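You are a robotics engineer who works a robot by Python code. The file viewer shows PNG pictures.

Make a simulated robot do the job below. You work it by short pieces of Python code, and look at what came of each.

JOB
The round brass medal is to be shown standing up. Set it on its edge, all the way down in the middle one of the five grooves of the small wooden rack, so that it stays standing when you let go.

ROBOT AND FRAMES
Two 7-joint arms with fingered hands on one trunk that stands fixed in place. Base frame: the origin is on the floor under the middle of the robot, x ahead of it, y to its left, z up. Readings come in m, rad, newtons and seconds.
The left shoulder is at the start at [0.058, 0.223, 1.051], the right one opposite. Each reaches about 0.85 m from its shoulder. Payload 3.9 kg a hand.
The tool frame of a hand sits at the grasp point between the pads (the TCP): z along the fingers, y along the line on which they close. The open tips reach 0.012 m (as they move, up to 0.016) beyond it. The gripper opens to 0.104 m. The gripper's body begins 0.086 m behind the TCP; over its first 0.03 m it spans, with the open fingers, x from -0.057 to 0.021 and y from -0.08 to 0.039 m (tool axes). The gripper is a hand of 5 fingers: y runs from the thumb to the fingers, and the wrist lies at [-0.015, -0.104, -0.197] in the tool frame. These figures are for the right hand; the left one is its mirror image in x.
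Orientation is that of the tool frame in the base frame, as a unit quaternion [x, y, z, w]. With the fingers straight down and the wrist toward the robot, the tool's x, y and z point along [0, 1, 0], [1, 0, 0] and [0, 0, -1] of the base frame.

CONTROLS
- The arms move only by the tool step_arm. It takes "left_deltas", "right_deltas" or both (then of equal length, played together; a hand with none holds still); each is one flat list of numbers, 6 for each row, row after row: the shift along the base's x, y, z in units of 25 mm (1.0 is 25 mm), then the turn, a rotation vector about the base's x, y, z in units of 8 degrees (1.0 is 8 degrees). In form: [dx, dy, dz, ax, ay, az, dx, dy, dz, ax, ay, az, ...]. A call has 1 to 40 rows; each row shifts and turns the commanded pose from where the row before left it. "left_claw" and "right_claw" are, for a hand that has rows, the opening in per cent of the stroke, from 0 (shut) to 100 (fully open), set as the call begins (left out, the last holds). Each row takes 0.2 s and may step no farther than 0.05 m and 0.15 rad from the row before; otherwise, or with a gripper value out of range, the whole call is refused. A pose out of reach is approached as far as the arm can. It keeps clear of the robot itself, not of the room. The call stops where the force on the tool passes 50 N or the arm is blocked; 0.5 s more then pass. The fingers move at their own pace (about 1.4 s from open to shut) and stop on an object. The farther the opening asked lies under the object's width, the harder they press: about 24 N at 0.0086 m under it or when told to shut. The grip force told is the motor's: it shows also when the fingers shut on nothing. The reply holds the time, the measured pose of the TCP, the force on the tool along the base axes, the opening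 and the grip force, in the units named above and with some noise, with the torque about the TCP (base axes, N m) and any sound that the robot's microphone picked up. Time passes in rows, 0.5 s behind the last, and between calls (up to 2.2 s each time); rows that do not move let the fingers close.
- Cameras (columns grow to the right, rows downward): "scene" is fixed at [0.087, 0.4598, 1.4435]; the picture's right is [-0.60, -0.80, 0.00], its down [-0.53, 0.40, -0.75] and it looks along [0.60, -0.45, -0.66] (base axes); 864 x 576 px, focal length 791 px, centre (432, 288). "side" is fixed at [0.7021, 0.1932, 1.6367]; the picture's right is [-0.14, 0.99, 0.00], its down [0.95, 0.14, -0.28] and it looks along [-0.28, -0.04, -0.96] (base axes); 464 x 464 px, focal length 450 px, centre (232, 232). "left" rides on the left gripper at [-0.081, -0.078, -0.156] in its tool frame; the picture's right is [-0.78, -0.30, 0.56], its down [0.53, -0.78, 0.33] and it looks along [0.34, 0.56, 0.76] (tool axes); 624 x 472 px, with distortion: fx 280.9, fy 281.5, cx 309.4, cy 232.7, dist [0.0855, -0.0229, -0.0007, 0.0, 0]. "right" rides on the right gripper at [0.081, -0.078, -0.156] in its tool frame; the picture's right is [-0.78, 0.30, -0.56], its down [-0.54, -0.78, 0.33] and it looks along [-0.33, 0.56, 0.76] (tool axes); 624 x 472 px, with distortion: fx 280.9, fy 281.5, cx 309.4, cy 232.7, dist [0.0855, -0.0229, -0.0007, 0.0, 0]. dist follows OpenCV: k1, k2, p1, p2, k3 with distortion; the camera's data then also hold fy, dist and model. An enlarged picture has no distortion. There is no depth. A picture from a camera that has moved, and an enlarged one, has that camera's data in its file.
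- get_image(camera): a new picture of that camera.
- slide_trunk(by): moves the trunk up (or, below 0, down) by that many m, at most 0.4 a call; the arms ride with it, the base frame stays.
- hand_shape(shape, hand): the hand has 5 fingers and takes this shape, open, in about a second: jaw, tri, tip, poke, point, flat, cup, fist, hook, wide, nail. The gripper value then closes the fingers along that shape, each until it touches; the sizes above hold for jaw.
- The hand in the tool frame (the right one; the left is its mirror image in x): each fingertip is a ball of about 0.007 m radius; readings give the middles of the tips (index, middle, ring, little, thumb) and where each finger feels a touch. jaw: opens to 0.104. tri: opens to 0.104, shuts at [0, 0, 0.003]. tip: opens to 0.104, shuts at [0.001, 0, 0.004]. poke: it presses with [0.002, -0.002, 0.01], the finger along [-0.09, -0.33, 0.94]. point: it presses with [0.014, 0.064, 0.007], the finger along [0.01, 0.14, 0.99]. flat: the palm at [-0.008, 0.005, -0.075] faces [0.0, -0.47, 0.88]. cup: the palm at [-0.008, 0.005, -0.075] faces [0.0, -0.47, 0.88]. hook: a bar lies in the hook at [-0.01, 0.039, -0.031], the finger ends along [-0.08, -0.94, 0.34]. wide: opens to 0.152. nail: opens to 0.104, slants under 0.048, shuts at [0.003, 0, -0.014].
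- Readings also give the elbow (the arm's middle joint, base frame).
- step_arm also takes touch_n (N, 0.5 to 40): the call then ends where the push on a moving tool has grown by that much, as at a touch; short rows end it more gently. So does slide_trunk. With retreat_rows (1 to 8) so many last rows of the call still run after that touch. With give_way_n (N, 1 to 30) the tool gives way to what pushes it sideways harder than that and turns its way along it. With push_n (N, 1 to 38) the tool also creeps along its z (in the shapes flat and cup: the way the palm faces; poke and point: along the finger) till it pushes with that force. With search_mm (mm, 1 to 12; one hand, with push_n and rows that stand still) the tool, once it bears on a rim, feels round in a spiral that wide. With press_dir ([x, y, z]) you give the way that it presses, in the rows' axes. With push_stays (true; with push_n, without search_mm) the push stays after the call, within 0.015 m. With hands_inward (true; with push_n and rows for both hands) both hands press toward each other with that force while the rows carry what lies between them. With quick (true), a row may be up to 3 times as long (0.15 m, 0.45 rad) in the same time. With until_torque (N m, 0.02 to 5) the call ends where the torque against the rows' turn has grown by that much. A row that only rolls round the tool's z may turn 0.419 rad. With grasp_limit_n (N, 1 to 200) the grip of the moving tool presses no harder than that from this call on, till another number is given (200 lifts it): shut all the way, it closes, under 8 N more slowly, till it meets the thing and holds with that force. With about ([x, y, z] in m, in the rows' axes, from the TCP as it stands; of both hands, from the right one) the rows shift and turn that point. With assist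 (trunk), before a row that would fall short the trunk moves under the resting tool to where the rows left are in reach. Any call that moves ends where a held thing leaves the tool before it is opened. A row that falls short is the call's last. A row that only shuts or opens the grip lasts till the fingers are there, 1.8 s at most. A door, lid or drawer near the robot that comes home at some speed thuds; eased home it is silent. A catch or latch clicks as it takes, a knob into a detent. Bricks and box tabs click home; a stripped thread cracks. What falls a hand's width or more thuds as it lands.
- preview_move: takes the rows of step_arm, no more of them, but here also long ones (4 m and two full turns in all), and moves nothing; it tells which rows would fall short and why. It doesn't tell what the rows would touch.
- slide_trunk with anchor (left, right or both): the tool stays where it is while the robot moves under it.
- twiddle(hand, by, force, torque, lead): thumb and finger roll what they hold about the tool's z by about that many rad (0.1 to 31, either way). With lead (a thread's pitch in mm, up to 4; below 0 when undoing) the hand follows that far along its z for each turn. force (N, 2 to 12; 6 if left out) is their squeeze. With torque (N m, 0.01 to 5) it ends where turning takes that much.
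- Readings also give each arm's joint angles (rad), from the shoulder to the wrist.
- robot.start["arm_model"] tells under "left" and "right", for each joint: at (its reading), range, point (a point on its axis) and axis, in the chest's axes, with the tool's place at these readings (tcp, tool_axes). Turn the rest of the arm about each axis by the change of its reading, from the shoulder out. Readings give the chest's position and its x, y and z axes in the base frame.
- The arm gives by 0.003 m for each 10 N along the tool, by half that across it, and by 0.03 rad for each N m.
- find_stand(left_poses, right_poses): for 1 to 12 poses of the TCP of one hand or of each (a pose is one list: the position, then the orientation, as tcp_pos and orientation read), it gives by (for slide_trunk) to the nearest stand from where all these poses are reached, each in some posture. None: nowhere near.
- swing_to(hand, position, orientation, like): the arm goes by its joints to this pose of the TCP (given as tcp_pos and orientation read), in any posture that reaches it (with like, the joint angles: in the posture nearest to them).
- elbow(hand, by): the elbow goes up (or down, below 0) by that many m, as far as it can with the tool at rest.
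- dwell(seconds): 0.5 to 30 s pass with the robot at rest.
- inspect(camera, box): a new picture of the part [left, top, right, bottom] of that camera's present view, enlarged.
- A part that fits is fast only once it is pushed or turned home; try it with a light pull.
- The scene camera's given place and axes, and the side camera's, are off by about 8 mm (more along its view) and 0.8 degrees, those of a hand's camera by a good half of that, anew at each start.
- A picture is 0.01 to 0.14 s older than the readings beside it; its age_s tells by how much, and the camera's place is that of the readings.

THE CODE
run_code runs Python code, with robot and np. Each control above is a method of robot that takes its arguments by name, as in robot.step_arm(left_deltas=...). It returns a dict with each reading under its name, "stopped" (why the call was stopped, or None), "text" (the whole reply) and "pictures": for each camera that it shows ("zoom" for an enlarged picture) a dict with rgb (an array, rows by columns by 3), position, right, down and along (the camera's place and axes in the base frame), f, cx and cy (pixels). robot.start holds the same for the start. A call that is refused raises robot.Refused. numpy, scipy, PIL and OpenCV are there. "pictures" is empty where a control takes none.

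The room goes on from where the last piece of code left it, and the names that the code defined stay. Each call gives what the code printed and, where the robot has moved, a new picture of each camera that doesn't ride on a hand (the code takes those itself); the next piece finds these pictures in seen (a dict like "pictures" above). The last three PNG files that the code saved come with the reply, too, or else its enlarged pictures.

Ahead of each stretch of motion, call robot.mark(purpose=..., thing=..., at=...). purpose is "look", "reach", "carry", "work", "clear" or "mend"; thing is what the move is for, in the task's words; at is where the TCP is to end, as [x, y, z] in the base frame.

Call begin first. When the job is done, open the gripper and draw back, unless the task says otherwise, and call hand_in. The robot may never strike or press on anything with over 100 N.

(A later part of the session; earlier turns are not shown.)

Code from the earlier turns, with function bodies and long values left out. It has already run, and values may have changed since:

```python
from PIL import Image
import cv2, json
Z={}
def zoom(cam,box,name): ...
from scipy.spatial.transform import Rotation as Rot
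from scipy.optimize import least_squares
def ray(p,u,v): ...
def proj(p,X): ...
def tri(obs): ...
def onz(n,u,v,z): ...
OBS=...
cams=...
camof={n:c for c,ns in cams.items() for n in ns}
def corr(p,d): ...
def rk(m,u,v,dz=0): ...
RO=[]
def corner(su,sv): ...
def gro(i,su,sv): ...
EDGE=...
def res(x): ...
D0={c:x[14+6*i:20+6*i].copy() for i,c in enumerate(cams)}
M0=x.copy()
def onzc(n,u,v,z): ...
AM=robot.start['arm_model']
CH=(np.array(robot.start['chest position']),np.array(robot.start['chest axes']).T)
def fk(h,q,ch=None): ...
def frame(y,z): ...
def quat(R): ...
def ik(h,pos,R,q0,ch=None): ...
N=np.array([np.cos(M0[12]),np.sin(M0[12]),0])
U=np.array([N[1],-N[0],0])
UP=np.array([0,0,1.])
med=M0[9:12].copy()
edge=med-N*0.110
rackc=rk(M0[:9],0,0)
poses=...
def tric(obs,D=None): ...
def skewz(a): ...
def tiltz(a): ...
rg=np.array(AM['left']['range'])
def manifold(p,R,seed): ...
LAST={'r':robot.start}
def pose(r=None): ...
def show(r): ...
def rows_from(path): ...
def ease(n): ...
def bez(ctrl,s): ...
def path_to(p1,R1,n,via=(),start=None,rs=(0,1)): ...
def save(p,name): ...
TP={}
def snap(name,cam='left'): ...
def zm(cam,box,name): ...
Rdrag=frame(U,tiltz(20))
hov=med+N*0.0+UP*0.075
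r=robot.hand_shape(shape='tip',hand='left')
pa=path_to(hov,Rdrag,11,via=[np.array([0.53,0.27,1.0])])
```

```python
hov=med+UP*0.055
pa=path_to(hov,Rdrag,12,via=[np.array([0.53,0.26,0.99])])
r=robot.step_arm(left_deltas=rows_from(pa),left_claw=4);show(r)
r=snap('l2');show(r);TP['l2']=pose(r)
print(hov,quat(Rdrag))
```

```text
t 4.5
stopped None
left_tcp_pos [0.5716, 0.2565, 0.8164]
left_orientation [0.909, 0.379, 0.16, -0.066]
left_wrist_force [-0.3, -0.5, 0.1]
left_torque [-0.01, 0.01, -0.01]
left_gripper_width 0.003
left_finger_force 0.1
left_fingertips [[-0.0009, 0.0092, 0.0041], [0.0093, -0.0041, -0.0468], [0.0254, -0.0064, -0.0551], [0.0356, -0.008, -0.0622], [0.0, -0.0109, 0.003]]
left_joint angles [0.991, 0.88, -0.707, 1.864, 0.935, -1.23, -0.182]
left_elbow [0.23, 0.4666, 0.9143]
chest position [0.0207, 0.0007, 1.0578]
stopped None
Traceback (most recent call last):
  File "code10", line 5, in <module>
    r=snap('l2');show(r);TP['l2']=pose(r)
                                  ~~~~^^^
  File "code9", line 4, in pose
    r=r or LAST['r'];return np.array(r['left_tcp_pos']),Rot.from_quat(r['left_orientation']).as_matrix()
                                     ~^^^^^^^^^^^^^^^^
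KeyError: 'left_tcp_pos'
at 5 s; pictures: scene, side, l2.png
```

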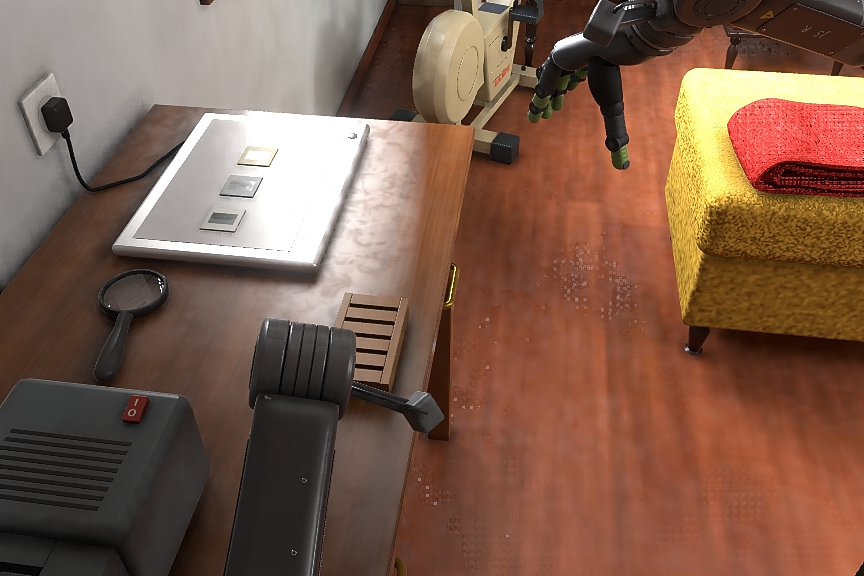

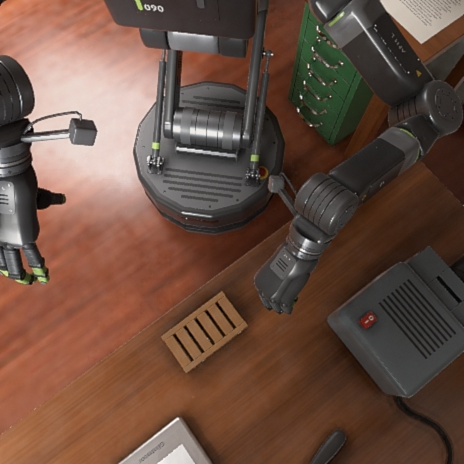

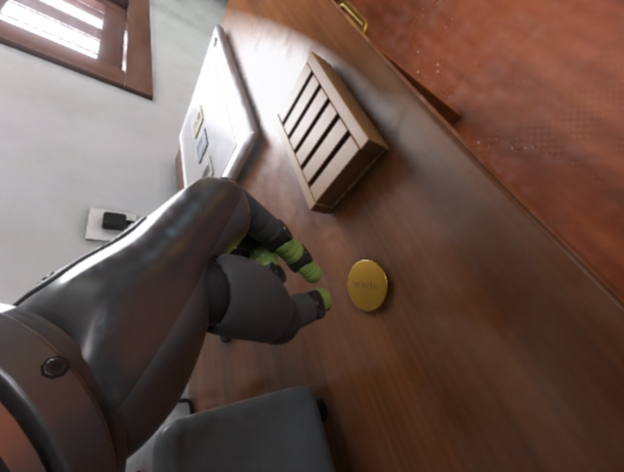

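```python
print(r.keys(), r['text'])
def campose(p):return np.array(p['position']),np.stack([p['right'],p['down'],p['along']],1)
p0,R0=pose(robot.start);c0,C0=campose(robot.start['pictures']['left'])
print(R0.T@(c0-p0),R0.T@C0)
zm('left',[265,225,405,330],'l2m');zm('left',[255,45,415,220],'l2r');
print(campose(Z['l2']),campose(Z['l2m']))
for n in['l2m','l2r']:print(n,{k:Z[n][k] for k in['f','cx','cy']})
```

```text
dict_keys(['stopped', 'text', 'taken', 'pictures']) taken
[-0.0809 -0.0773 -0.1547] [[-0.7753  0.5357  0.3346]
 [-0.2959 -0.7761  0.5569]
 [ 0.558   0.3327  0.7601]]
(array([0.4249, 0.2197, 0.9348]), array([[-0.5887, -0.1175,  0.7997],
       [-0.1741,  0.9846,  0.0164],
       [-0.7894, -0.1296, -0.6001]])) (array([0.4249, 0.2197, 0.9348]), array([[-0.5887, -0.1175,  0.7997],
       [-0.1741,  0.9846,  0.0164],
       [-0.7894, -0.1296, -0.6001]]))
l2m {'f': 1260.4, 'cx': 198.9, 'cy': 36.8}
l2r {'f': 784.5, 'cx': 241.9, 'cy': 506.1}
at 5 s; pictures: l2m.png, l2r.png
```

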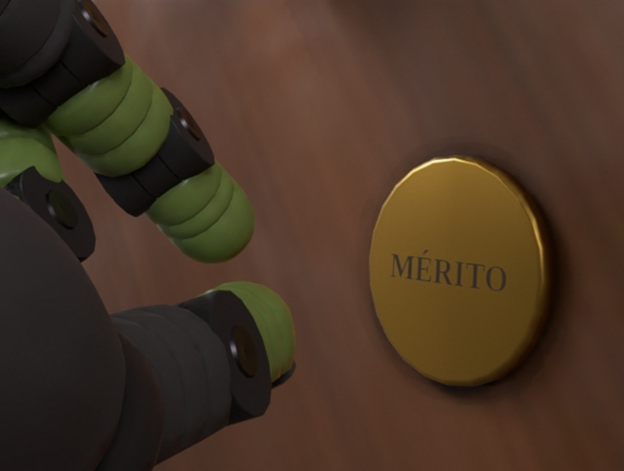

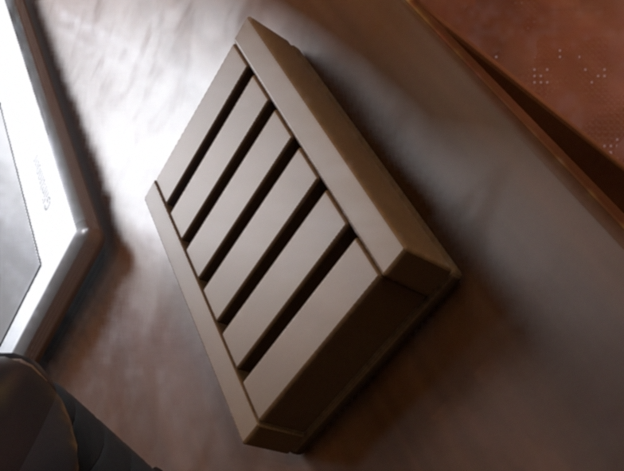

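```python
def corr2(p,d):
    q=dict(p);c,C=campose(p);C2=C@Rot.from_rotvec(d[3:6]).as_matrix()
    q['position']=c+C@d[:3];q['right'],q['down'],q['along']=C2.T;return q
MOUNT=(np.array([-0.081,-0.0778,-0.1556]),R0.T@C0)
ft=np.array([[-0.0009,0.0092,0.0041],[0.0,-0.0109,0.003]])
def toolpose(n):
    c,C=campose(Z[n]);R=C@MOUNT[1].T;return c-R@MOUNT[0],R
pt,Rt=toolpose('l2m');print(pt,quat(Rt))
print('tips',proj(Z['l2m'],pt+ft@Rt.T))
print('med',proj(Z['l2m'],med))
for su,sv in[(1,1),(1,-1),(-1,-1),(-1,1)]:print(su,sv,proj(Z['l2r'],corner(su,sv)(M0[:9])))
def crop(n,box,s,name,pts=()):
    im=Image.fromarray(np.asarray(Z[n]['rgb']).astype(np.uint8)).crop(box);im=im.resize((im.width*s,im.height*s),Image.BICUBIC)
    a=np.array(im)
    for u,v in pts:cv2.drawMarker(a,(int(round((u+.5-box[0])*s-.5)),int(round((v+.5-box[1])*s-.5))),(255,0,0),cv2.MARKER_CROSS,9,1)
    Image.fromarray(a).save(name+'.png')
crop('l2r',(120,0,480,471),2,'c1')
crop('l2m',(130,130,580,420),2,'c2',proj(Z['l2m'],pt+ft@Rt.T))
```

```text
[0.5711 0.2569 0.8163] [ 0.9089  0.3792  0.1601 -0.0668]
tips [[207.1431 219.5884]
 [239.2712 338.3271]]
med [459.363  269.0542]
1 1 [152.1042 203.3101]
1 -1 [254.4273  22.8588]
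-1 -1 [411.5507 251.8624]
-1 1 [250.2519 445.8739]
at 5 s; pictures: c1.png, c2.png
```

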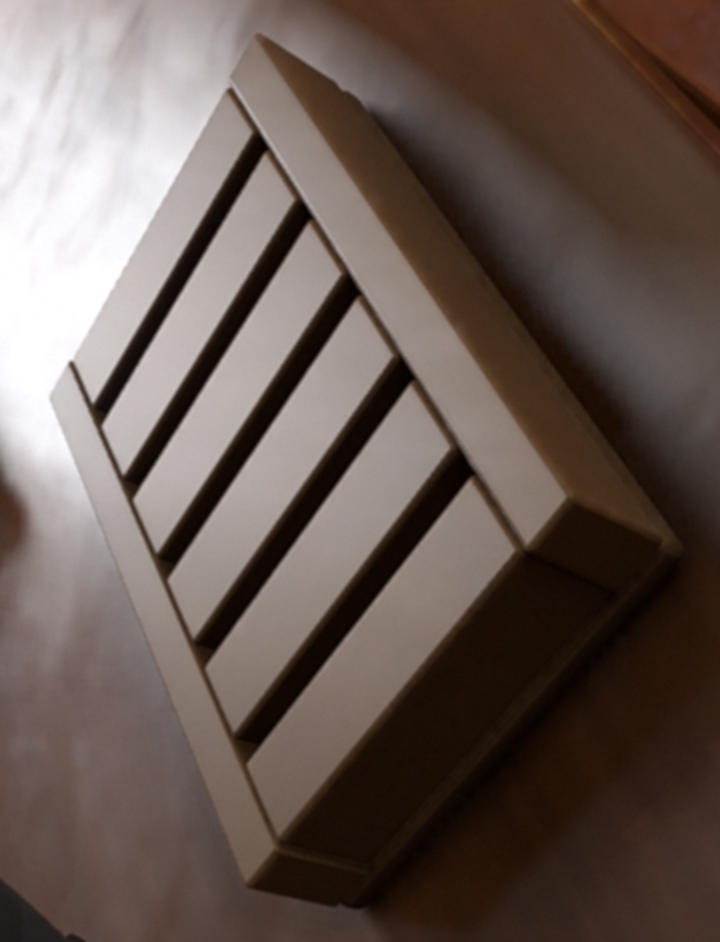

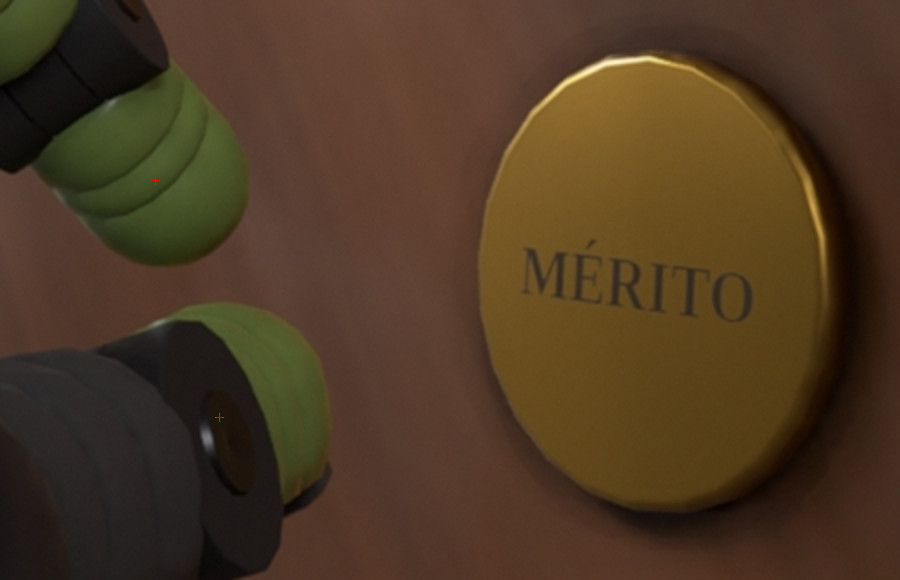

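```python
def c1(u,v):return (120+(u+.5)/2-.5,(v+.5)/2-.5)
for (su,sv),(u,v) in {(1,1):(50,398),(1,-1):(258,33),(-1,-1):(570,497),(-1,1):(247,886)}.items():RO.append(('l2r',*c1(u,v),corner(su,sv)))
G={2:[(92,406),(256,133),(101,426),(267,150)],1:[(122,477),(298,199),(132,499),(310,219)],0:[(157,556),(345,274),(167,579),(359,295)],-1:[(194,642),(396,356),(206,667),(412,379)],-2:[(235,737),(454,447),(247,765),(472,474)]}
for i,q in G.items():
    for (u,v),(su,sv) in zip(q,[(1,1),(1,-1),(-1,1),(-1,-1)]):RO.append(('l2r',*c1(u,v),gro(i,su,sv)))
# medal top-face outline in l2m (from crop c2)
def c2(u,v):return (130+(u+.5)/2-.5,130+(v+.5)/2-.5)
RIM=[('l2m',*c2(u,v)) for u,v in[(479,262),(492,175),(525,110),(590,63),(650,56),(720,75),(790,150),(826,250),(822,350),(785,435),(720,492),(650,508),(570,472),(505,380)]]
EDGE+=[('l2r',407,0),('l2r',622,228),('l2',620,306),('l2',520,205)]
def cc(n,D):return corr2(Z[n],D[camof[n]])
TIPOBS=[('l2m',210,220,ft[0]),('l2m',246,332,ft[1])]
def res(x):
    m=x[:9];med=x[9:12];ed=x[12:14];D={c:x[14+6*i:20+6*i] for i,c in enumerate(cams)};rad=x[38]
    C={n:cc(n,D) for n in camof}
    r=[]
    for n,u,v,f in RO:r+=list((proj(C[n],f(m))-[u,v])/(2.0))
    for n,u,v in OBS['medal']:r+=list((proj(C[n],med)-[u,v])/(4 if n=='z_medal' else 1))
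    for n,u,v in RIM:
        o,d=ray(C[n],u,v);X=o+d*(med[2]-o[2])/d[2];r.append((np.linalg.norm(X-med)-rad)/0.0006)
    for n,u,v in EDGE:
        o,d=ray(C[n],u,v);X=o+d*(med[2]-0.005-o[2])/d[2]
        r.append((X[0]*np.cos(ed[0])+X[1]*np.sin(ed[0])-ed[1])/0.002)
    for n,u,v,t in TIPOBS:
        pt,Rt=toolpose(n);r+=list((proj(C[n],pt+Rt@t)-[u,v])/7)
    for c in cams:
        s=1 if c in('scene','side') else 0.55
        r+=list(D[c][:3]/(np.array([.005,.005,.008])*s));r+=list(D[c][3:]/(0.009*s))
    return np.array(r)
def solve(x0):
    S=least_squares(res,x0,x_scale=0.01,loss='soft_l1');x=S.x
    sd=np.sqrt(np.diag(np.linalg.inv(S.jac.T@S.jac)))
    print('rack',x[:9],np.degrees(x[2]));print('sd',sd[:14]);print('medal',x[9:12],x[38],'edge',np.degrees(x[12]),x[13],'dist',x[9]*np.cos(x[12])+x[10]*np.sin(x[12])-x[13])
    print(x[14:38].reshape(4,6));print('rms',np.sqrt(np.mean(S.fun**2)),np.abs(S.fun).max());return x,S
M1,S=solve(np.r_[M0[:14],np.zeros(24),0.02]);print(np.round(S.fun[-60:],1))
D1={c:M1[14+6*i:20+6*i].copy() for i,c in enumerate(cams)}
p=cc('l2r',D1)
for dz in[0,-.018,-.02,-.024,-.025]:print(dz,(proj(p,rk(M1[:9],-M1[4]/2,-M1[5]/2,dz))-[120,0])*2)
```

```text
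rack [ 0.651   0.1265 -0.7876  0.7852  0.1399  0.0792  0.0594  0.0241  0.0065] -45.12884538382968
sd [0.002  0.001  0.0036 0.0017 0.0009 0.0005 0.0004 0.0002 0.0002 0.0018
 0.0007 0.0019 0.0041 0.0018]
medal [0.5697 0.2558 0.7636] 0.019591285090828015 edge 45.0241998044727 0.4746104661159281 dist 0.10902603297577501
[[ 0.0004  0.0031  0.0064 -0.0064  0.0034  0.0022]
 [-0.003   0.0006  0.0035 -0.001  -0.0062  0.0003]
 [-0.0023 -0.0002 -0.0013 -0.0026  0.0086  0.0006]
 [-0.0006 -0.0019 -0.0019  0.0011 -0.0004  0.003 ]]
rms 0.48966594245656425 2.281428450961492
[-0.1 -0.1 -0.1  0.5  0.8 -0.  -0.8 -0.5 -0.4  0.3  0.5  0.3  0.2  0.3
 -0.4 -1.   0.2  1.1 -0.1 -1.2 -0.2 -0.  -0.2 -0.3 -0.4  1.1  2.3 -0.5
 -0.9 -0.4  0.6  0.2  0.1 -0.5 -0.3  0.3  0.1  0.6  0.8 -0.7  0.4  0.2
 -0.6  0.1  0.4 -0.1 -0.7  0.  -0.8 -0.1 -0.3 -0.5  1.7  0.1 -0.2 -0.7
 -0.4  0.2 -0.1  0.6]
0 [570.6673 494.9701]
-0.018 [655.1391 537.0608]
-0.02 [664.0094 541.4807]
-0.024 [681.4608 550.1764]
-0.025 [685.7646 552.3209]
at 5 s; pictures: none, as the robot has not moved
```

```python
def now(tag=None):
    r=robot.get_image(camera='left');Z['_']=r['pictures']['left'];return toolpose('_')
N=np.array([np.cos(M1[12]),np.sin(M1[12]),0]);U=np.array([N[1],-N[0],0])
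med=M1[9:12].copy();tipmid=np.array([-0.0005,-0.0008,0.0035])
st=now();print(st[0])
tgt=med+N*0.005+UP*0.007-Rdrag@tipmid
pa=path_to(tgt+UP*0.007,Rdrag,5,start=st)
r=robot.step_arm(left_deltas=rows_from(pa));show(r)
r=robot.step_arm(left_deltas=[0,0,-0.05,0,0,0]*11,touch_n=2.0);print(r['text']);LAST['r']=r
print(tgt)
zm('left',[255,225,395,330],'l3m');
```

```text
[0.5711 0.2569 0.8163]
t 6.1
stopped None
left_tcp_pos [0.5719, 0.2567, 0.7783]
left_orientation [0.91, 0.376, 0.16, -0.065]
left_wrist_force [0.5, 0.5, -0.1]
left_torque [0.02, -0.02, 0.0]
left_gripper_width 0.003
left_finger_force 0.1
left_fingertips [[-0.0009, 0.0092, 0.0041], [0.0093, -0.0041, -0.0468], [0.0254, -0.0064, -0.0551], [0.0356, -0.008, -0.0622], [0.0, -0.0109, 0.003]]
left_joint angles [0.922, 0.869, -0.728, 1.829, 0.894, -1.143, -0.202]
left_elbow [0.2202, 0.4663, 0.8973]
chest position [0.0207, 0.0007, 1.0578]
t: 7.3
left_tcp_pos: [0.5723, 0.2569, 0.7763]
left_orientation: [0.91, 0.376, 0.16, -0.065]
left_wrist_force: [0.6, 0.5, 0.9]
left_torque: [0.0, 0.01, 0.03]
left_gripper_width: 0.0038
left_finger_force: 0.0
left_shape: tip
left_fingertips: [[-0.0009, 0.0092, 0.0041], [0.0093, -0.0041, -0.0468], [0.0254, -0.0064, -0.0551], [0.0356, -0.008, -0.0622], [0.0, -0.0109, 0.003]]
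left_touch: [[-0.0048, 0.0107, 0.0128], -, -, -, -]
left_joint angles: [0.918, 0.869, -0.728, 1.831, 0.89, -1.14, -0.202]
left_elbow: [0.2217, 0.4632, 0.8994]
right_tcp_pos: [0.567, -0.094, 1.0105]
right_orientation: [0.707, 0.707, -0.001, 0.0]
right_wrist_force: [-0.4, -0.2, -0.1]
right_torque: [-0.01, 0.03, -0.02]
right_gripper_width: 0.1036
right_finger_force: 0.1
right_shape: jaw
right_fingertips: [[0.0059, 0.0578, 0.003], [-0.0117, 0.0587, 0.0039], [-0.0285, 0.0587, 0.0007], [-0.0429, 0.057, -0.0196], [0.0, -0.0591, 0.0022]]
right_joint angles: [1.857, 0.511, -1.229, 1.696, -2.014, 1.684, -2.063]
right_elbow: [0.347, -0.3671, 1.0923]
left joints allow a turn about the tool's z of: [3.142, -2.967]
trunk travel left (down, up): [-0.176, 0.215]
chest position: [0.0207, 0.0007, 1.0578]
chest axes: [[0.986, -0.0001, -0.167], [0.0, 1.0, -0.0007], [0.167, 0.0007, 0.986]]
stopped in row 4 (left hand): the force on the tool changed by as much as was asked; the commanded pose now lies on the row's line, as far along as the tool got
[0.5733 0.2582 0.7741]
at 7 s; pictures: scene, side, l3m.png
```

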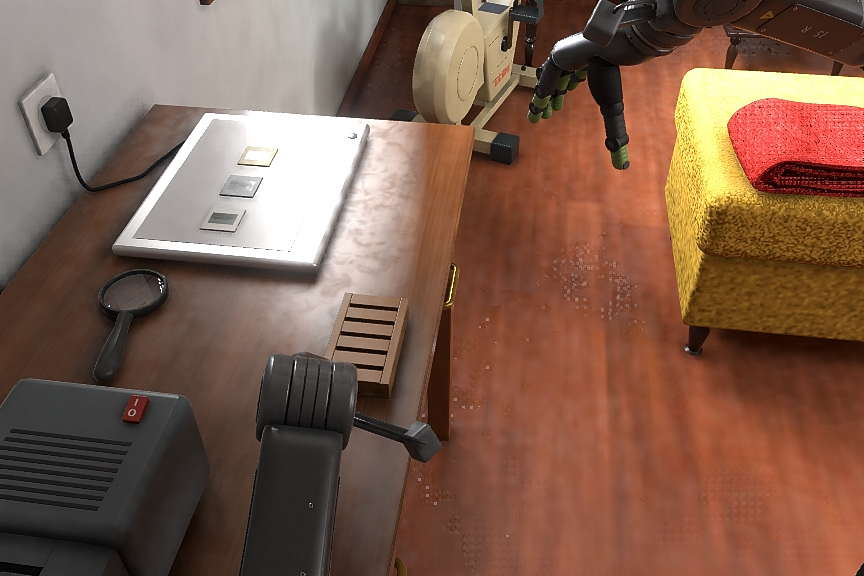

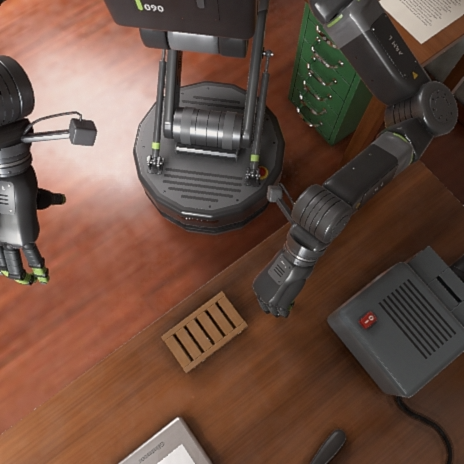

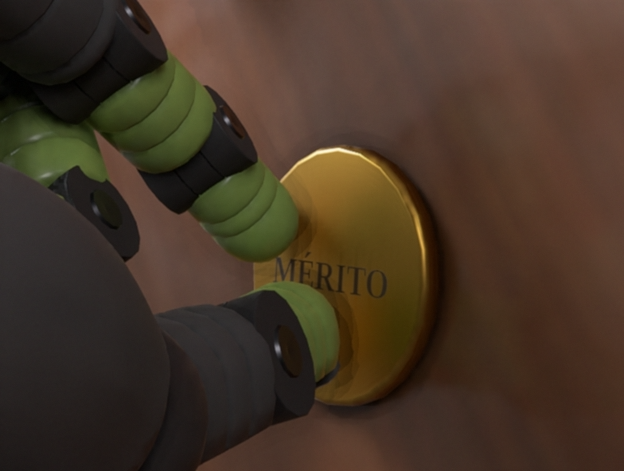

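```python
def show(r):
    LAST['r']=r
    for k in['t','stopped','left_tcp_pos','left_orientation','left_wrist_force','left_torque','left_gripper_width','left_finger_force','left_fingertips','left_touch','left_joint angles','left_elbow','chest position']:
        if k in r:print(k,r[k])
    for l in r['text'].split('\n'):
        if not l.startswith(('left','right','t:','trunk','chest')):print('>>',l)
robot.mark(purpose='work',thing='round brass medal',at=[float(v) for v in pose()[0]-N*0.104])
rows=[]
for i in range(2):rows+=[0,0,0]+list(-N*1.5/8)
for d in[4,7,9,10,10,10,10,9,7,4]:rows+=list(-N*d/25)+[0,0,0]
r=robot.step_arm(left_deltas=[float(v) for v in rows],push_n=4,press_dir=[0,0,-1]);show(r)
snap('l4');zm('left',[255,170,455,380],'l4m');
```

```text
t 10.3
stopped None
left_tcp_pos [0.5165, 0.199, 0.7726]
left_orientation [0.908, 0.38, 0.172, -0.042]
left_wrist_force [0.6, 0.6, 4.6]
left_torque [0.06, 0.0, -0.04]
left_gripper_width 0.0042
left_finger_force 0.1
left_fingertips [[-0.0009, 0.0092, 0.0041], [0.0093, -0.0041, -0.0468], [0.0254, -0.0064, -0.0551], [0.0356, -0.008, -0.0622], [0.0023, -0.0101, 0.0027]]
left_touch [[-0.0044, 0.0115, 0.013], None, None, None, [-0.0019, -0.0129, 0.0114]]
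left_joint angles [0.801, 0.859, -0.737, 2.087, 0.702, -1.185, 0.03]
left_elbow [0.2018, 0.462, 0.8798]
chest position [0.0202, 0.0006, 1.0578]
at 10 s; pictures: scene, side, l4.png, l4m.png
```

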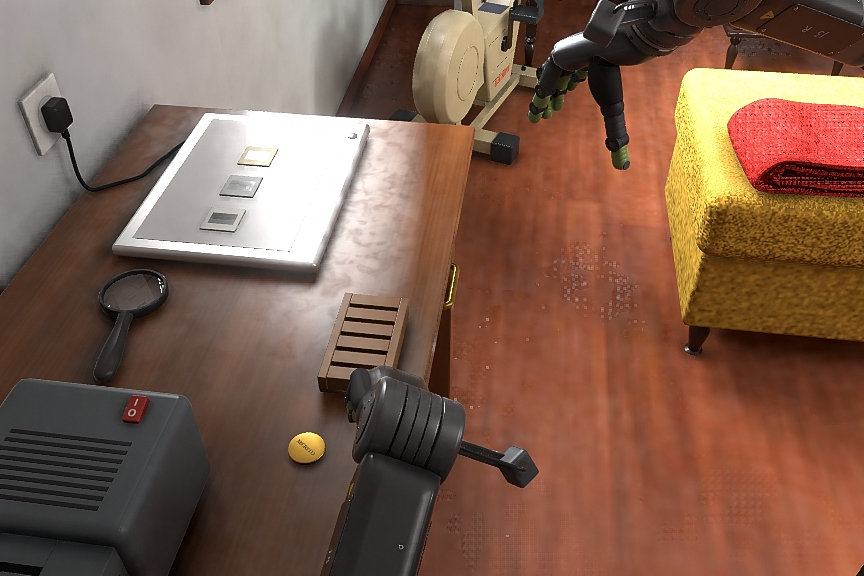

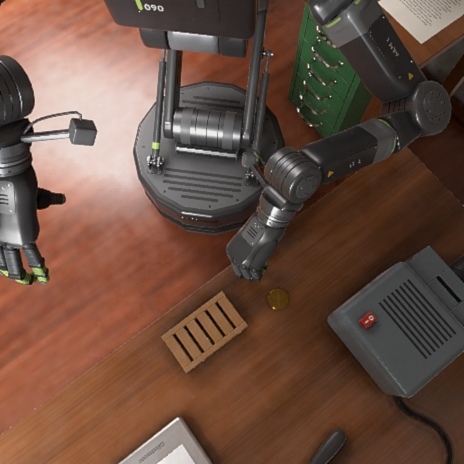

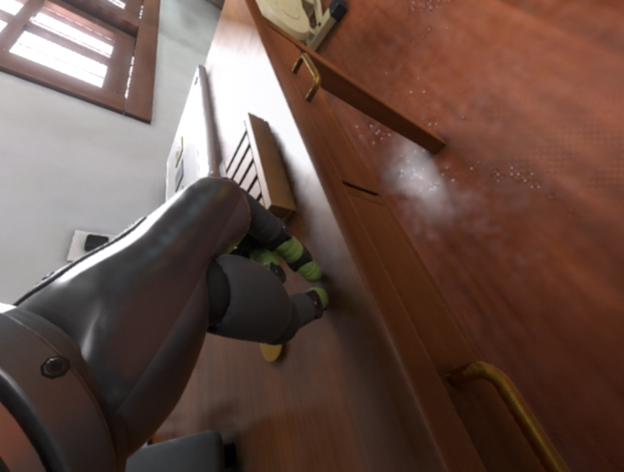

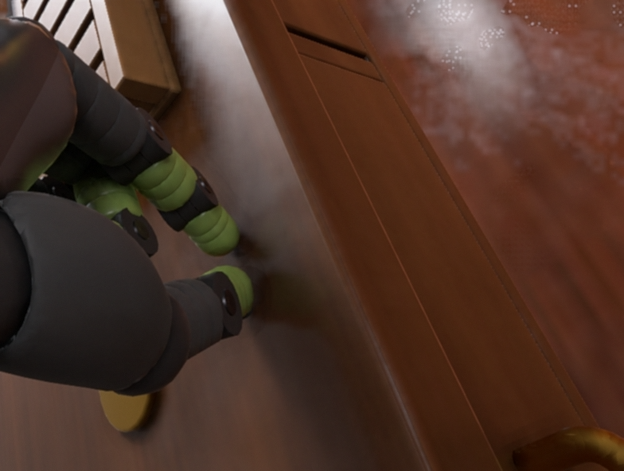

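```python
st=now();print(st[0])
Rd2=st[1]
tgt=med+N*0.030+U*0.0003;tgt[2]=0.7726+0.003
robot.mark(purpose='mend',thing='round brass medal',at=[float(v) for v in tgt])
pa=path_to(tgt,Rd2,9,start=st,via=[st[0]+UP*0.022+N*0.01,tgt+UP*0.026])
print(np.array([[(p-med)@N,p[2]-0.7726] for p,_ in pa]).T)
r=robot.step_arm(left_deltas=rows_from(pa));show(r)
snap('l5');zm('left',[255,215,415,340],'l5m');
```

```text
[0.5162 0.199  0.7721]
[[-0.078  -0.0745 -0.0658 -0.0508 -0.031  -0.0097  0.009   0.0221  0.0285
   0.03  ]
 [-0.0005  0.004   0.0095  0.0147  0.0183  0.0195  0.0178  0.0136  0.0081
   0.003 ]]
t 12.4
stopped None
left_tcp_pos [0.5915, 0.2776, 0.7732]
left_orientation [0.908, 0.379, 0.172, -0.042]
left_wrist_force [-0.4, 0.8, 0.5]
left_torque [0.01, 0.02, 0.01]
left_gripper_width 0.0055
left_finger_force 0.0
left_fingertips [[-0.0009, 0.0092, 0.0041], [0.0093, -0.0041, -0.0468], [0.0254, -0.0064, -0.0551], [0.0356, -0.008, -0.0622], [0.0001, -0.01, 0.0036]]
left_touch [None, None, None, None, [-0.0032, -0.0126, 0.012]]
left_joint angles [0.894, 0.885, -0.693, 1.751, 0.944, -1.038, -0.291]
left_elbow [0.2152, 0.469, 0.9016]
chest position [0.0207, 0.0008, 1.0578]
at 12 s; pictures: scene, side, l5.png, l5m.png
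```

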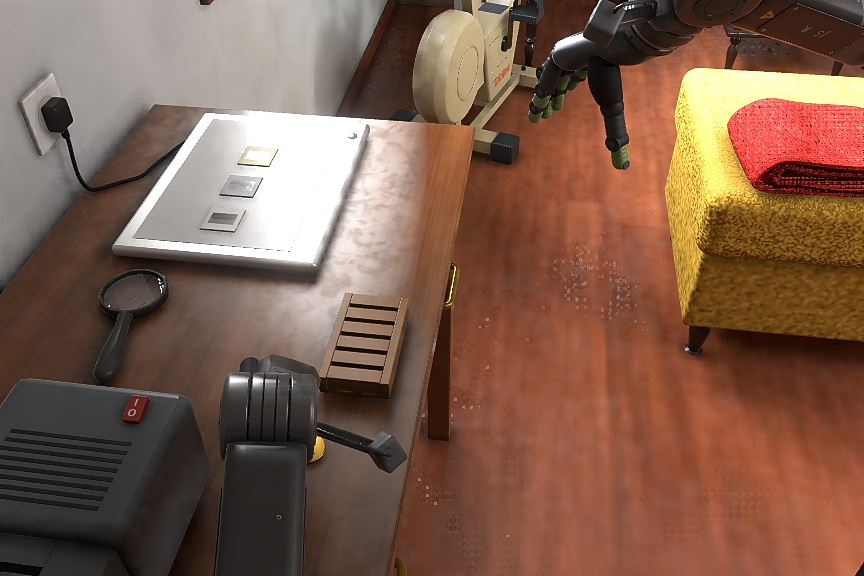

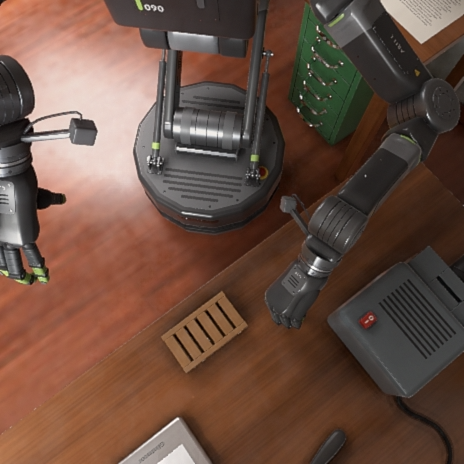

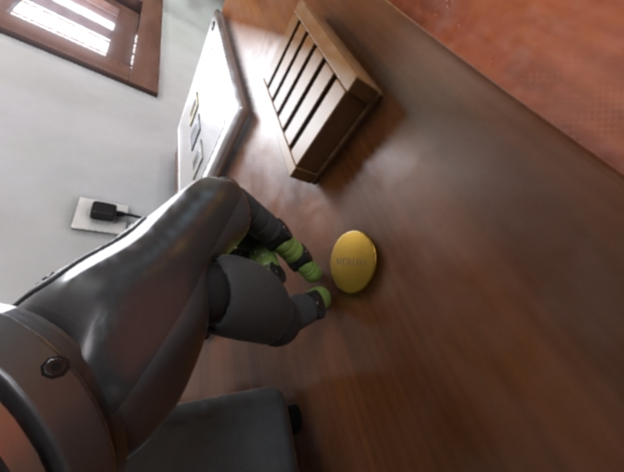

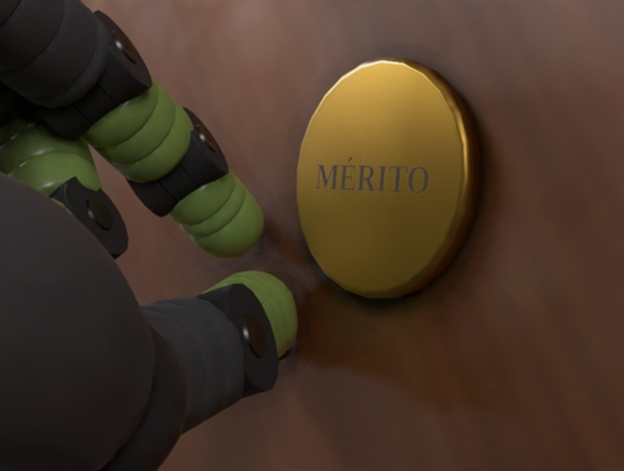

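```python
robot.mark(purpose='work',thing='round brass medal',at=[float(v) for v in pose()[0]-N*0.112])
rows=[]
for d in[2,4,5,7,8,8,8,6]:rows+=list(-N*d/25)+[0,0,0]
r=robot.step_arm(left_deltas=[float(v) for v in rows],push_n=2,press_dir=[0,0,-1]);show(r)
snap('l6');zm('left',[255,205,455,355],'l6m');
```

```text
t 14.5
stopped None
left_tcp_pos [0.5586, 0.2431, 0.7735]
left_orientation [0.908, 0.379, 0.173, -0.042]
left_wrist_force [1.2, 1.3, 4.2]
left_torque [0.06, 0.04, -0.06]
left_gripper_width 0.0041
left_finger_force 0.1
left_fingertips [[-0.0009, 0.0092, 0.0041], [0.0093, -0.0041, -0.0468], [0.0254, -0.0064, -0.0551], [0.0356, -0.008, -0.0622], [0.0001, -0.01, 0.0036]]
left_touch [None, None, None, None, [-0.003, -0.0138, 0.0116]]
left_joint angles [0.841, 0.888, -0.7, 1.915, 0.836, -1.091, -0.14]
left_elbow [0.2062, 0.4654, 0.8946]
chest position [0.0203, 0.0007, 1.0578]
at 15 s; pictures: scene, side, l6.png, l6m.png
```

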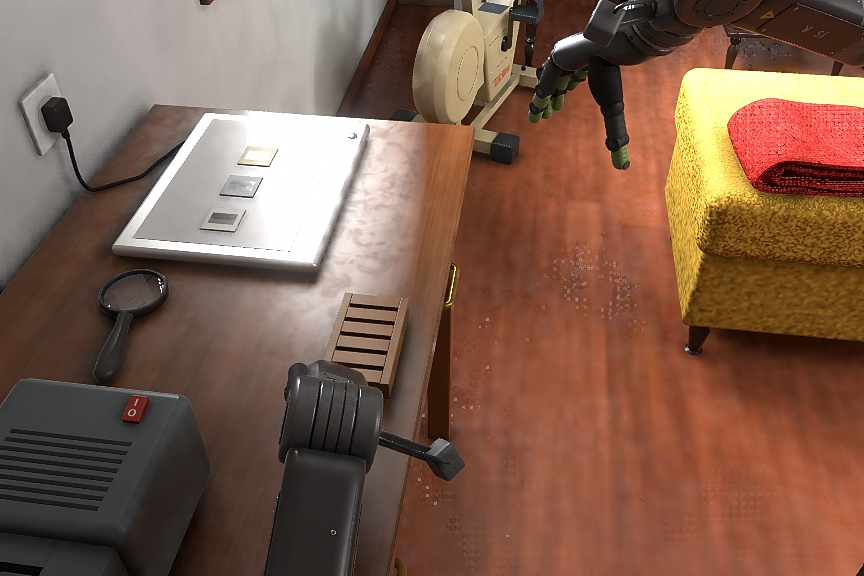

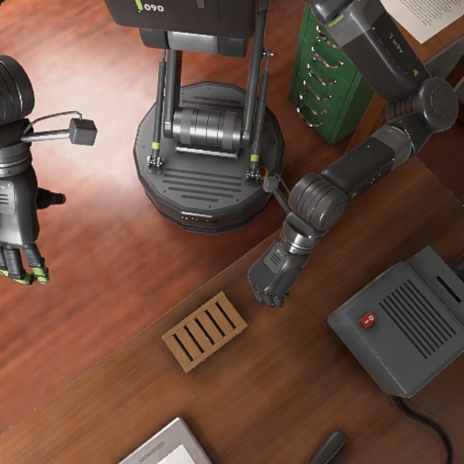

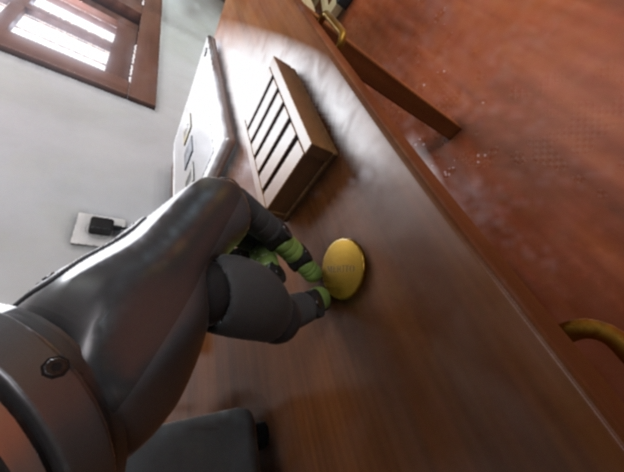

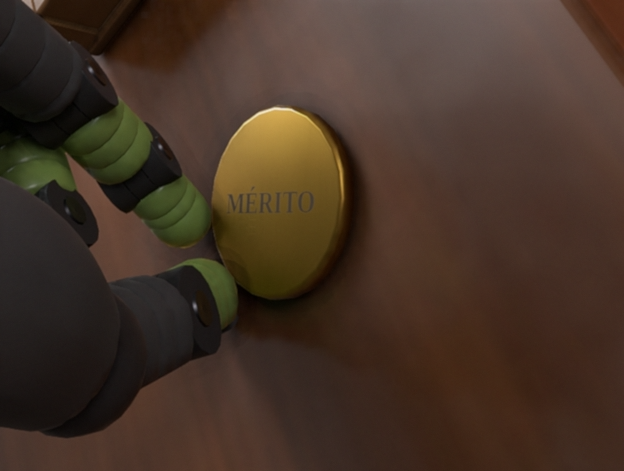

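```python
from scipy import ndimage as ndi
def img(n):return np.asarray(Z[n]['rgb']).astype(np.float32)
def rect(n,D,z,c,half=(0.06,0.06),s=5000,ax=None):
    a1,a2=ax or (U,N)
    us=np.arange(-half[0],half[0],1/s);vs=np.arange(half[1],-half[1],-1/s)
    uu,vv=np.meshgrid(us,vs);X=np.array([c[0],c[1],z])+uu[...,None]*a1+vv[...,None]*a2
    q=proj(cc(n,D),X).astype(np.float32)
    return cv2.remap(img(n),q[...,0],q[...,1],cv2.INTER_CUBIC),us,vs
def grid(a,us,vs,step=0.01,col=(0,255,255)):
    a=np.clip(a,0,255).astype(np.uint8).copy()
    for k in range(-30,31):
        i=np.argmin(abs(vs-k*step));j=np.argmin(abs(us-k*step))
        if abs(vs[i]-k*step)<3e-4:
            a[i,::6]=col;cv2.putText(a,str(int(round(k*step*1000))),(2,i-2),0,0.35,col)
        if abs(us[j]-k*step)<3e-4:
            a[::6,j]=col;cv2.putText(a,str(int(round(k*step*1000))),(j+2,10),0,0.35,col)
    return a
E0=med-N*0.109
outs=[]
for n,z in[('z_edge_side',0.7595),('z_edge',0.7595),('l6',0.7595)]:
    a,us,vs=rect(n,D1,z,E0+N*0.06,(0.035,0.08),4000);outs.append(grid(a*1.4,us,vs+0.06))
Image.fromarray(np.hstack(outs)).save('r1.png')
def medal_mask(n):
    a=img(n);h=cv2.cvtColor(a.astype(np.uint8),cv2.COLOR_RGB2HSV)
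    m=(h[...,0]>=16)&(h[...,0]<=30)&(h[...,1]>130)&(h[...,2]>40)
    m=ndi.binary_fill_holes(ndi.binary_closing(m,iterations=2));l,k=ndi.label(m)
    return l==(np.argmax(np.bincount(l.ravel())[1:])+1)
def circ(c,rad,n=72,ax=None):
    a1,a2=ax or (U,N);t=np.linspace(0,2*np.pi,n,endpoint=False)
    return c+rad*(np.cos(t)[:,None]*a1+np.sin(t)[:,None]*a2)
def overlay(n,D,curves,name,s=1,gain=1.0):
    a=np.clip(img(n)*gain,0,255).astype(np.uint8);a=cv2.resize(a,None,fx=s,fy=s,interpolation=cv2.INTER_CUBIC)
    for X,col in curves:
        for u,v in proj(cc(n,D),X):cv2.circle(a,(int(round((u+.5)*s-.5)),int(round((v+.5)*s-.5))),1,col,-1)
    Image.fromarray(a).save(name+'.png')
def fit_flat(n,D,c0,zt=0.7635,th=0.003,rad=0.02):
    m=medal_mask(n);cs,_=cv2.findContours(m.astype(np.uint8),cv2.RETR_EXTERNAL,cv2.CHAIN_APPROX_NONE);pts=max(cs,key=len)[::4,0].astype(float)
    p=cc(n,D)
    def f(x):
        c=np.array([x[0],x[1],zt]);Q=np.vstack([proj(p,circ(c,rad-0.0004)),proj(p,circ(c-UP*th,rad))]).astype(np.float32)
        H=cv2.convexHull(Q);return np.array([cv2.pointPolygonTest(H,(float(u),float(v)),True) for u,v in pts])
    s=least_squares(f,c0[:2],diff_step=1e-4,loss='soft_l1',x_scale=0.001);return np.array([*s.x,zt]),np.median(s.fun),np.std(s.fun)
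for n,c in[('l2m',med),('l5m',med),('l6m',med-N*0.04),('z_medal',med),('z_edge_side',med)]:
    c,a,b=fit_flat(n,D1,c);print(n,(c-E0)@N,(c-E0)@U,a,b)
c6=fit_flat('l6m',D1,med-N*0.04)[0]
overlay('l6m',D1,[(circ(c6,0.02),(255,0,0)),(circ(c6-UP*.004,0.02),(0,255,255))],'o1')
print('tcp',(toolpose('l6m')[0]-E0)@N,(toolpose('l6m')[0]-E0)@U)
```

```text
l2m 0.11066680634052427 0.0007809961716471263 1.788281406686675 2.615902529198945
l5m 0.11097608998031205 0.000851304726232534 2.2196995106037063 3.436420120810573
l6m 0.07273294462247153 0.0033924470090123072 1.5560624459982173 3.230956296316098
z_medal 0.10934569740157767 0.00015449163110858505 7.332869345855384 8.802462901633458
z_edge_side 0.10860274227307191 -0.00011571000466406411 0.4630372540499872 0.623346320524737
tcp 0.09140965302688414 0.0012374986312470358
at 15 s; pictures: r1.png, o1.png
```

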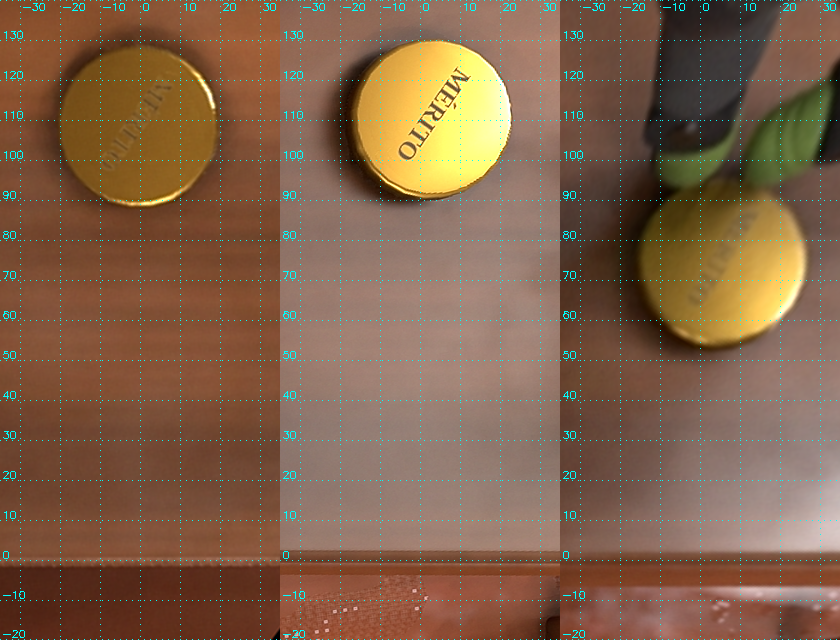

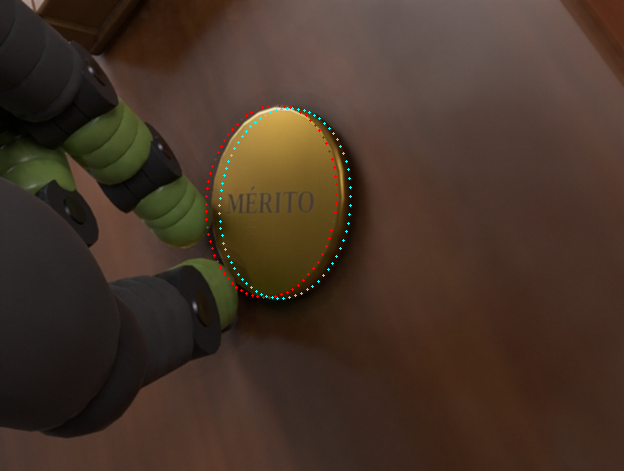

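```python
rows=[]
for d in[4,7,9,9,9,8,6,4,2]:rows+=list(-N*d/25)+[0,0,0]
r=robot.step_arm(left_deltas=[float(v) for v in rows],push_n=2,press_dir=[0,0,-1]);show(r)
snap('l7');zm('left',[295,205,435,325],'l7m')
c7=fit_flat('l7m',D1,E0+N*0.014)[0];print((c7-E0)@N,(c7-E0)@U,'tcp',(toolpose('l7m')[0]-E0)@N)
def eline(n,z,c=None,L=0.05):
    c=E0 if c is None else c
    return np.array([[*(c+N*n+U*t)[:2],z] for t in np.linspace(-L,L,61)])
overlay('l7m',D1,[(circ(c7,0.02),(255,0,0)),(circ(c7-UP*.004,0.02),(0,255,255)),(eline(0.002,0.7595),(0,255,0)),(eline(-0.001,0.7565),(255,255,255))],'o1',s=2,gain=1.3)
```

```text
t 16.9
stopped None
left_tcp_pos [0.5165, 0.2017, 0.7742]
left_orientation [0.908, 0.38, 0.172, -0.042]
left_wrist_force [0.6, 0.7, 0.6]
left_torque [0.0, -0.04, 0.04]
left_gripper_width 0.0058
left_finger_force 0.1
left_fingertips [[-0.0009, 0.0092, 0.0041], [0.0093, -0.0041, -0.0468], [0.0254, -0.0064, -0.0551], [0.0356, -0.008, -0.0622], [-0.0008, -0.0091, 0.002]]
left_touch [[-0.0051, 0.0085, 0.0082], None, None, None, None]
left_joint angles [0.794, 0.862, -0.723, 2.091, 0.71, -1.189, 0.021]
left_elbow [0.2018, 0.4615, 0.8812]
chest position [0.0205, 0.0006, 1.0578]
0.013888762522256896 0.0038154559917770677 tcp 0.03307372994706276
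at 17 s; pictures: scene, side, l7.png, l7m.png, o1.png
```

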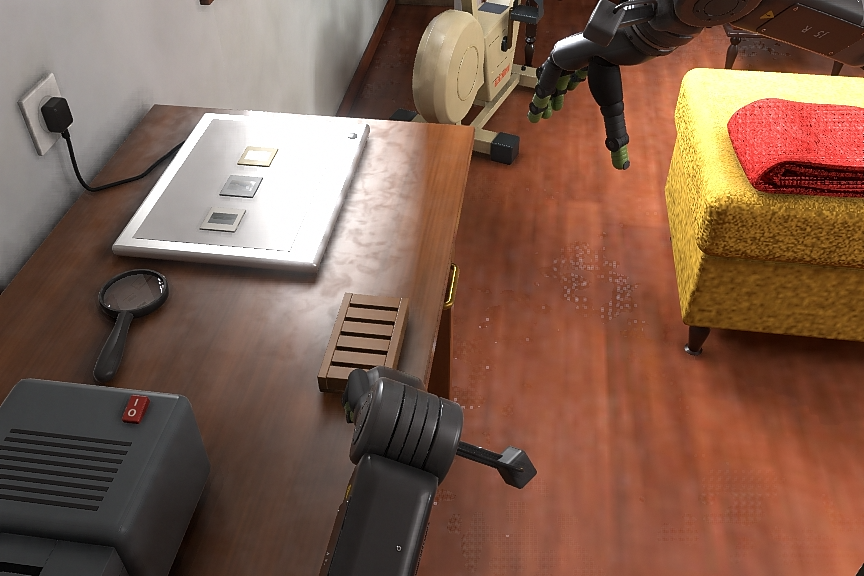

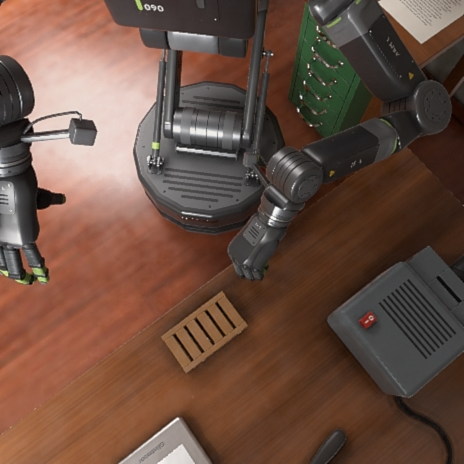

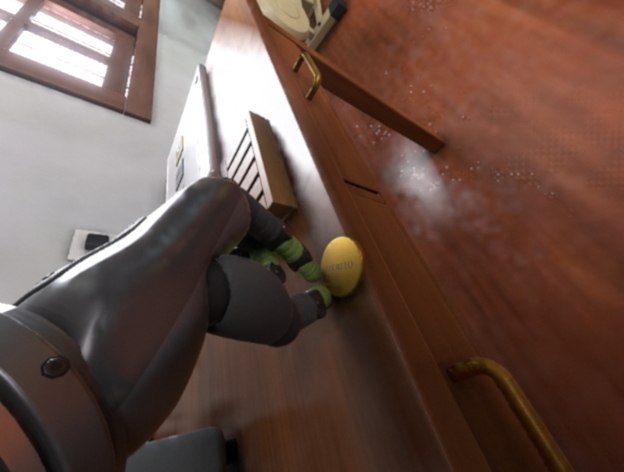

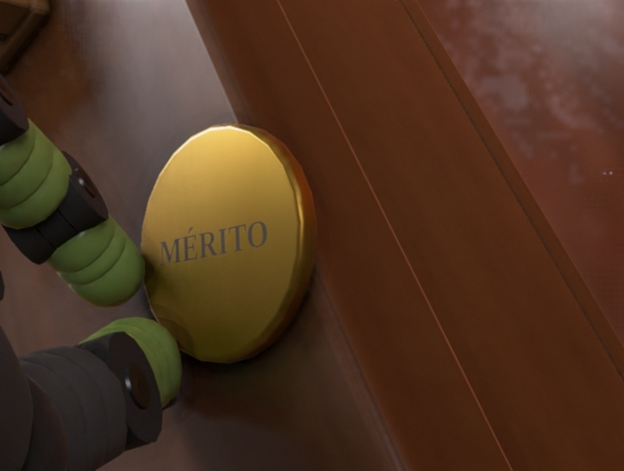

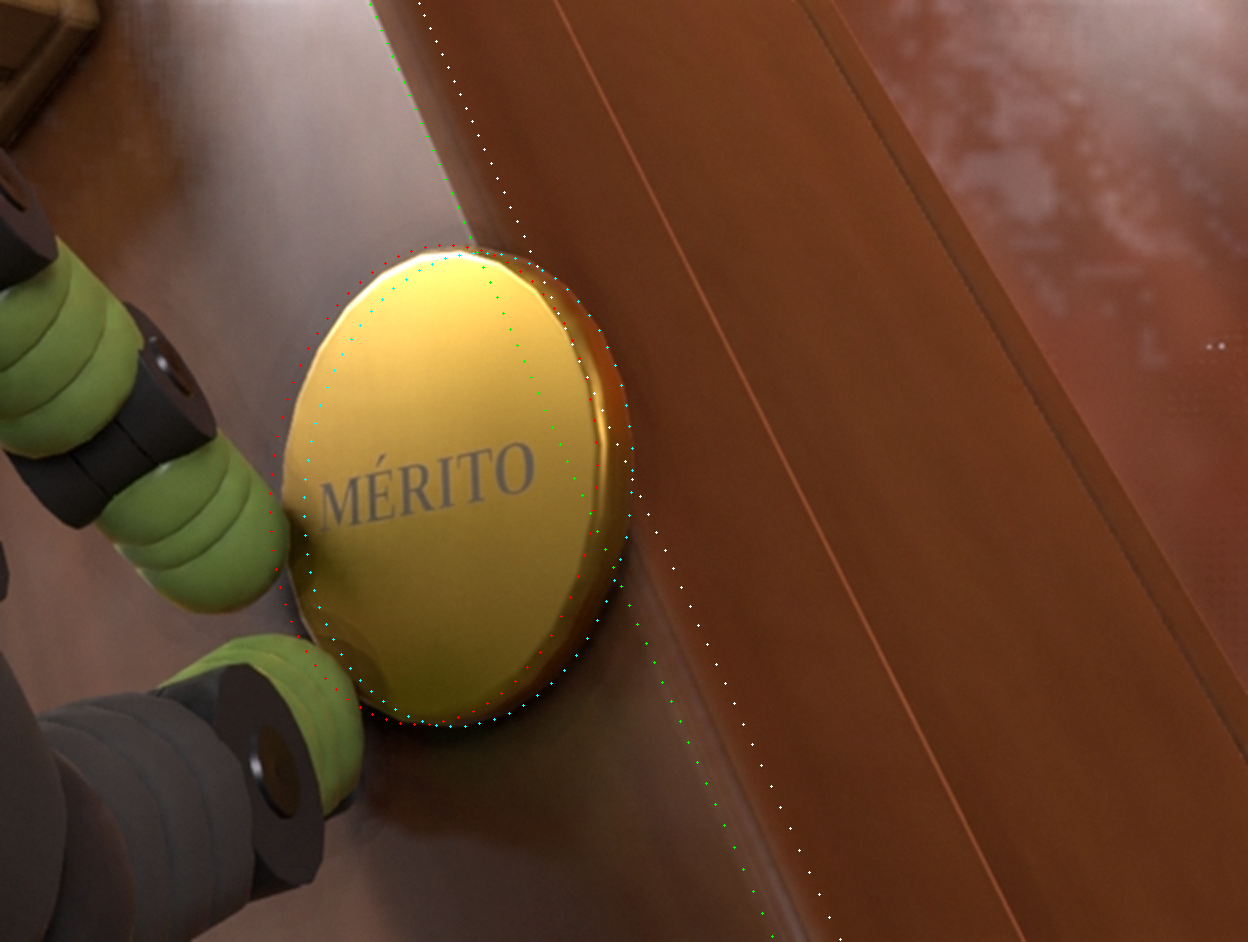

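```python
rows=[]
for d in[2,2.5,2.3,1.5,0.9]:rows+=list(-N*d/25)+[0,0,0]
r=robot.step_arm(left_deltas=[float(v) for v in rows],push_n=2,press_dir=[0,0,-1]);show(r)
zm('left',[295,205,435,325],'l8m')
c8=fit_flat('l8m',D1,E0+N*0.005)[0];print((c8-E0)@N,(c8-E0)@U,'tcp',(toolpose('l8m')[0]-E0)@N)
overlay('l8m',D1,[(circ(c8,0.02),(255,0,0)),(circ(c8-UP*.004,0.02),(0,255,255)),(eline(0.002,0.7595),(0,255,0)),(eline(-0.001,0.7565),(255,255,255))],'o1',s=2,gain=1.3)
```

```text
t 18.4
stopped None
left_tcp_pos [0.5113, 0.1944, 0.7729]
left_orientation [0.908, 0.38, 0.173, -0.042]
left_wrist_force [0.1, 0.4, 3.2]
left_torque [0.05, -0.03, 0.03]
left_gripper_width 0.004
left_finger_force 0.0
left_fingertips [[-0.0009, 0.0092, 0.0041], [0.0093, -0.0041, -0.0468], [0.0254, -0.0064, -0.0551], [0.0356, -0.008, -0.0622], [0.0014, -0.01, 0.0034]]
left_touch [[-0.0049, 0.0081, 0.0082], None, None, None, [-0.0021, -0.0127, 0.0125]]
left_joint angles [0.787, 0.853, -0.728, 2.112, 0.688, -1.203, 0.042]
left_elbow [0.2009, 0.4586, 0.8806]
chest position [0.0202, 0.0006, 1.0578]
0.005417913894268235 0.0030370723966431216 tcp 0.024315433792658183
at 18 s; pictures: scene, side, l8m.png, o1.png
```

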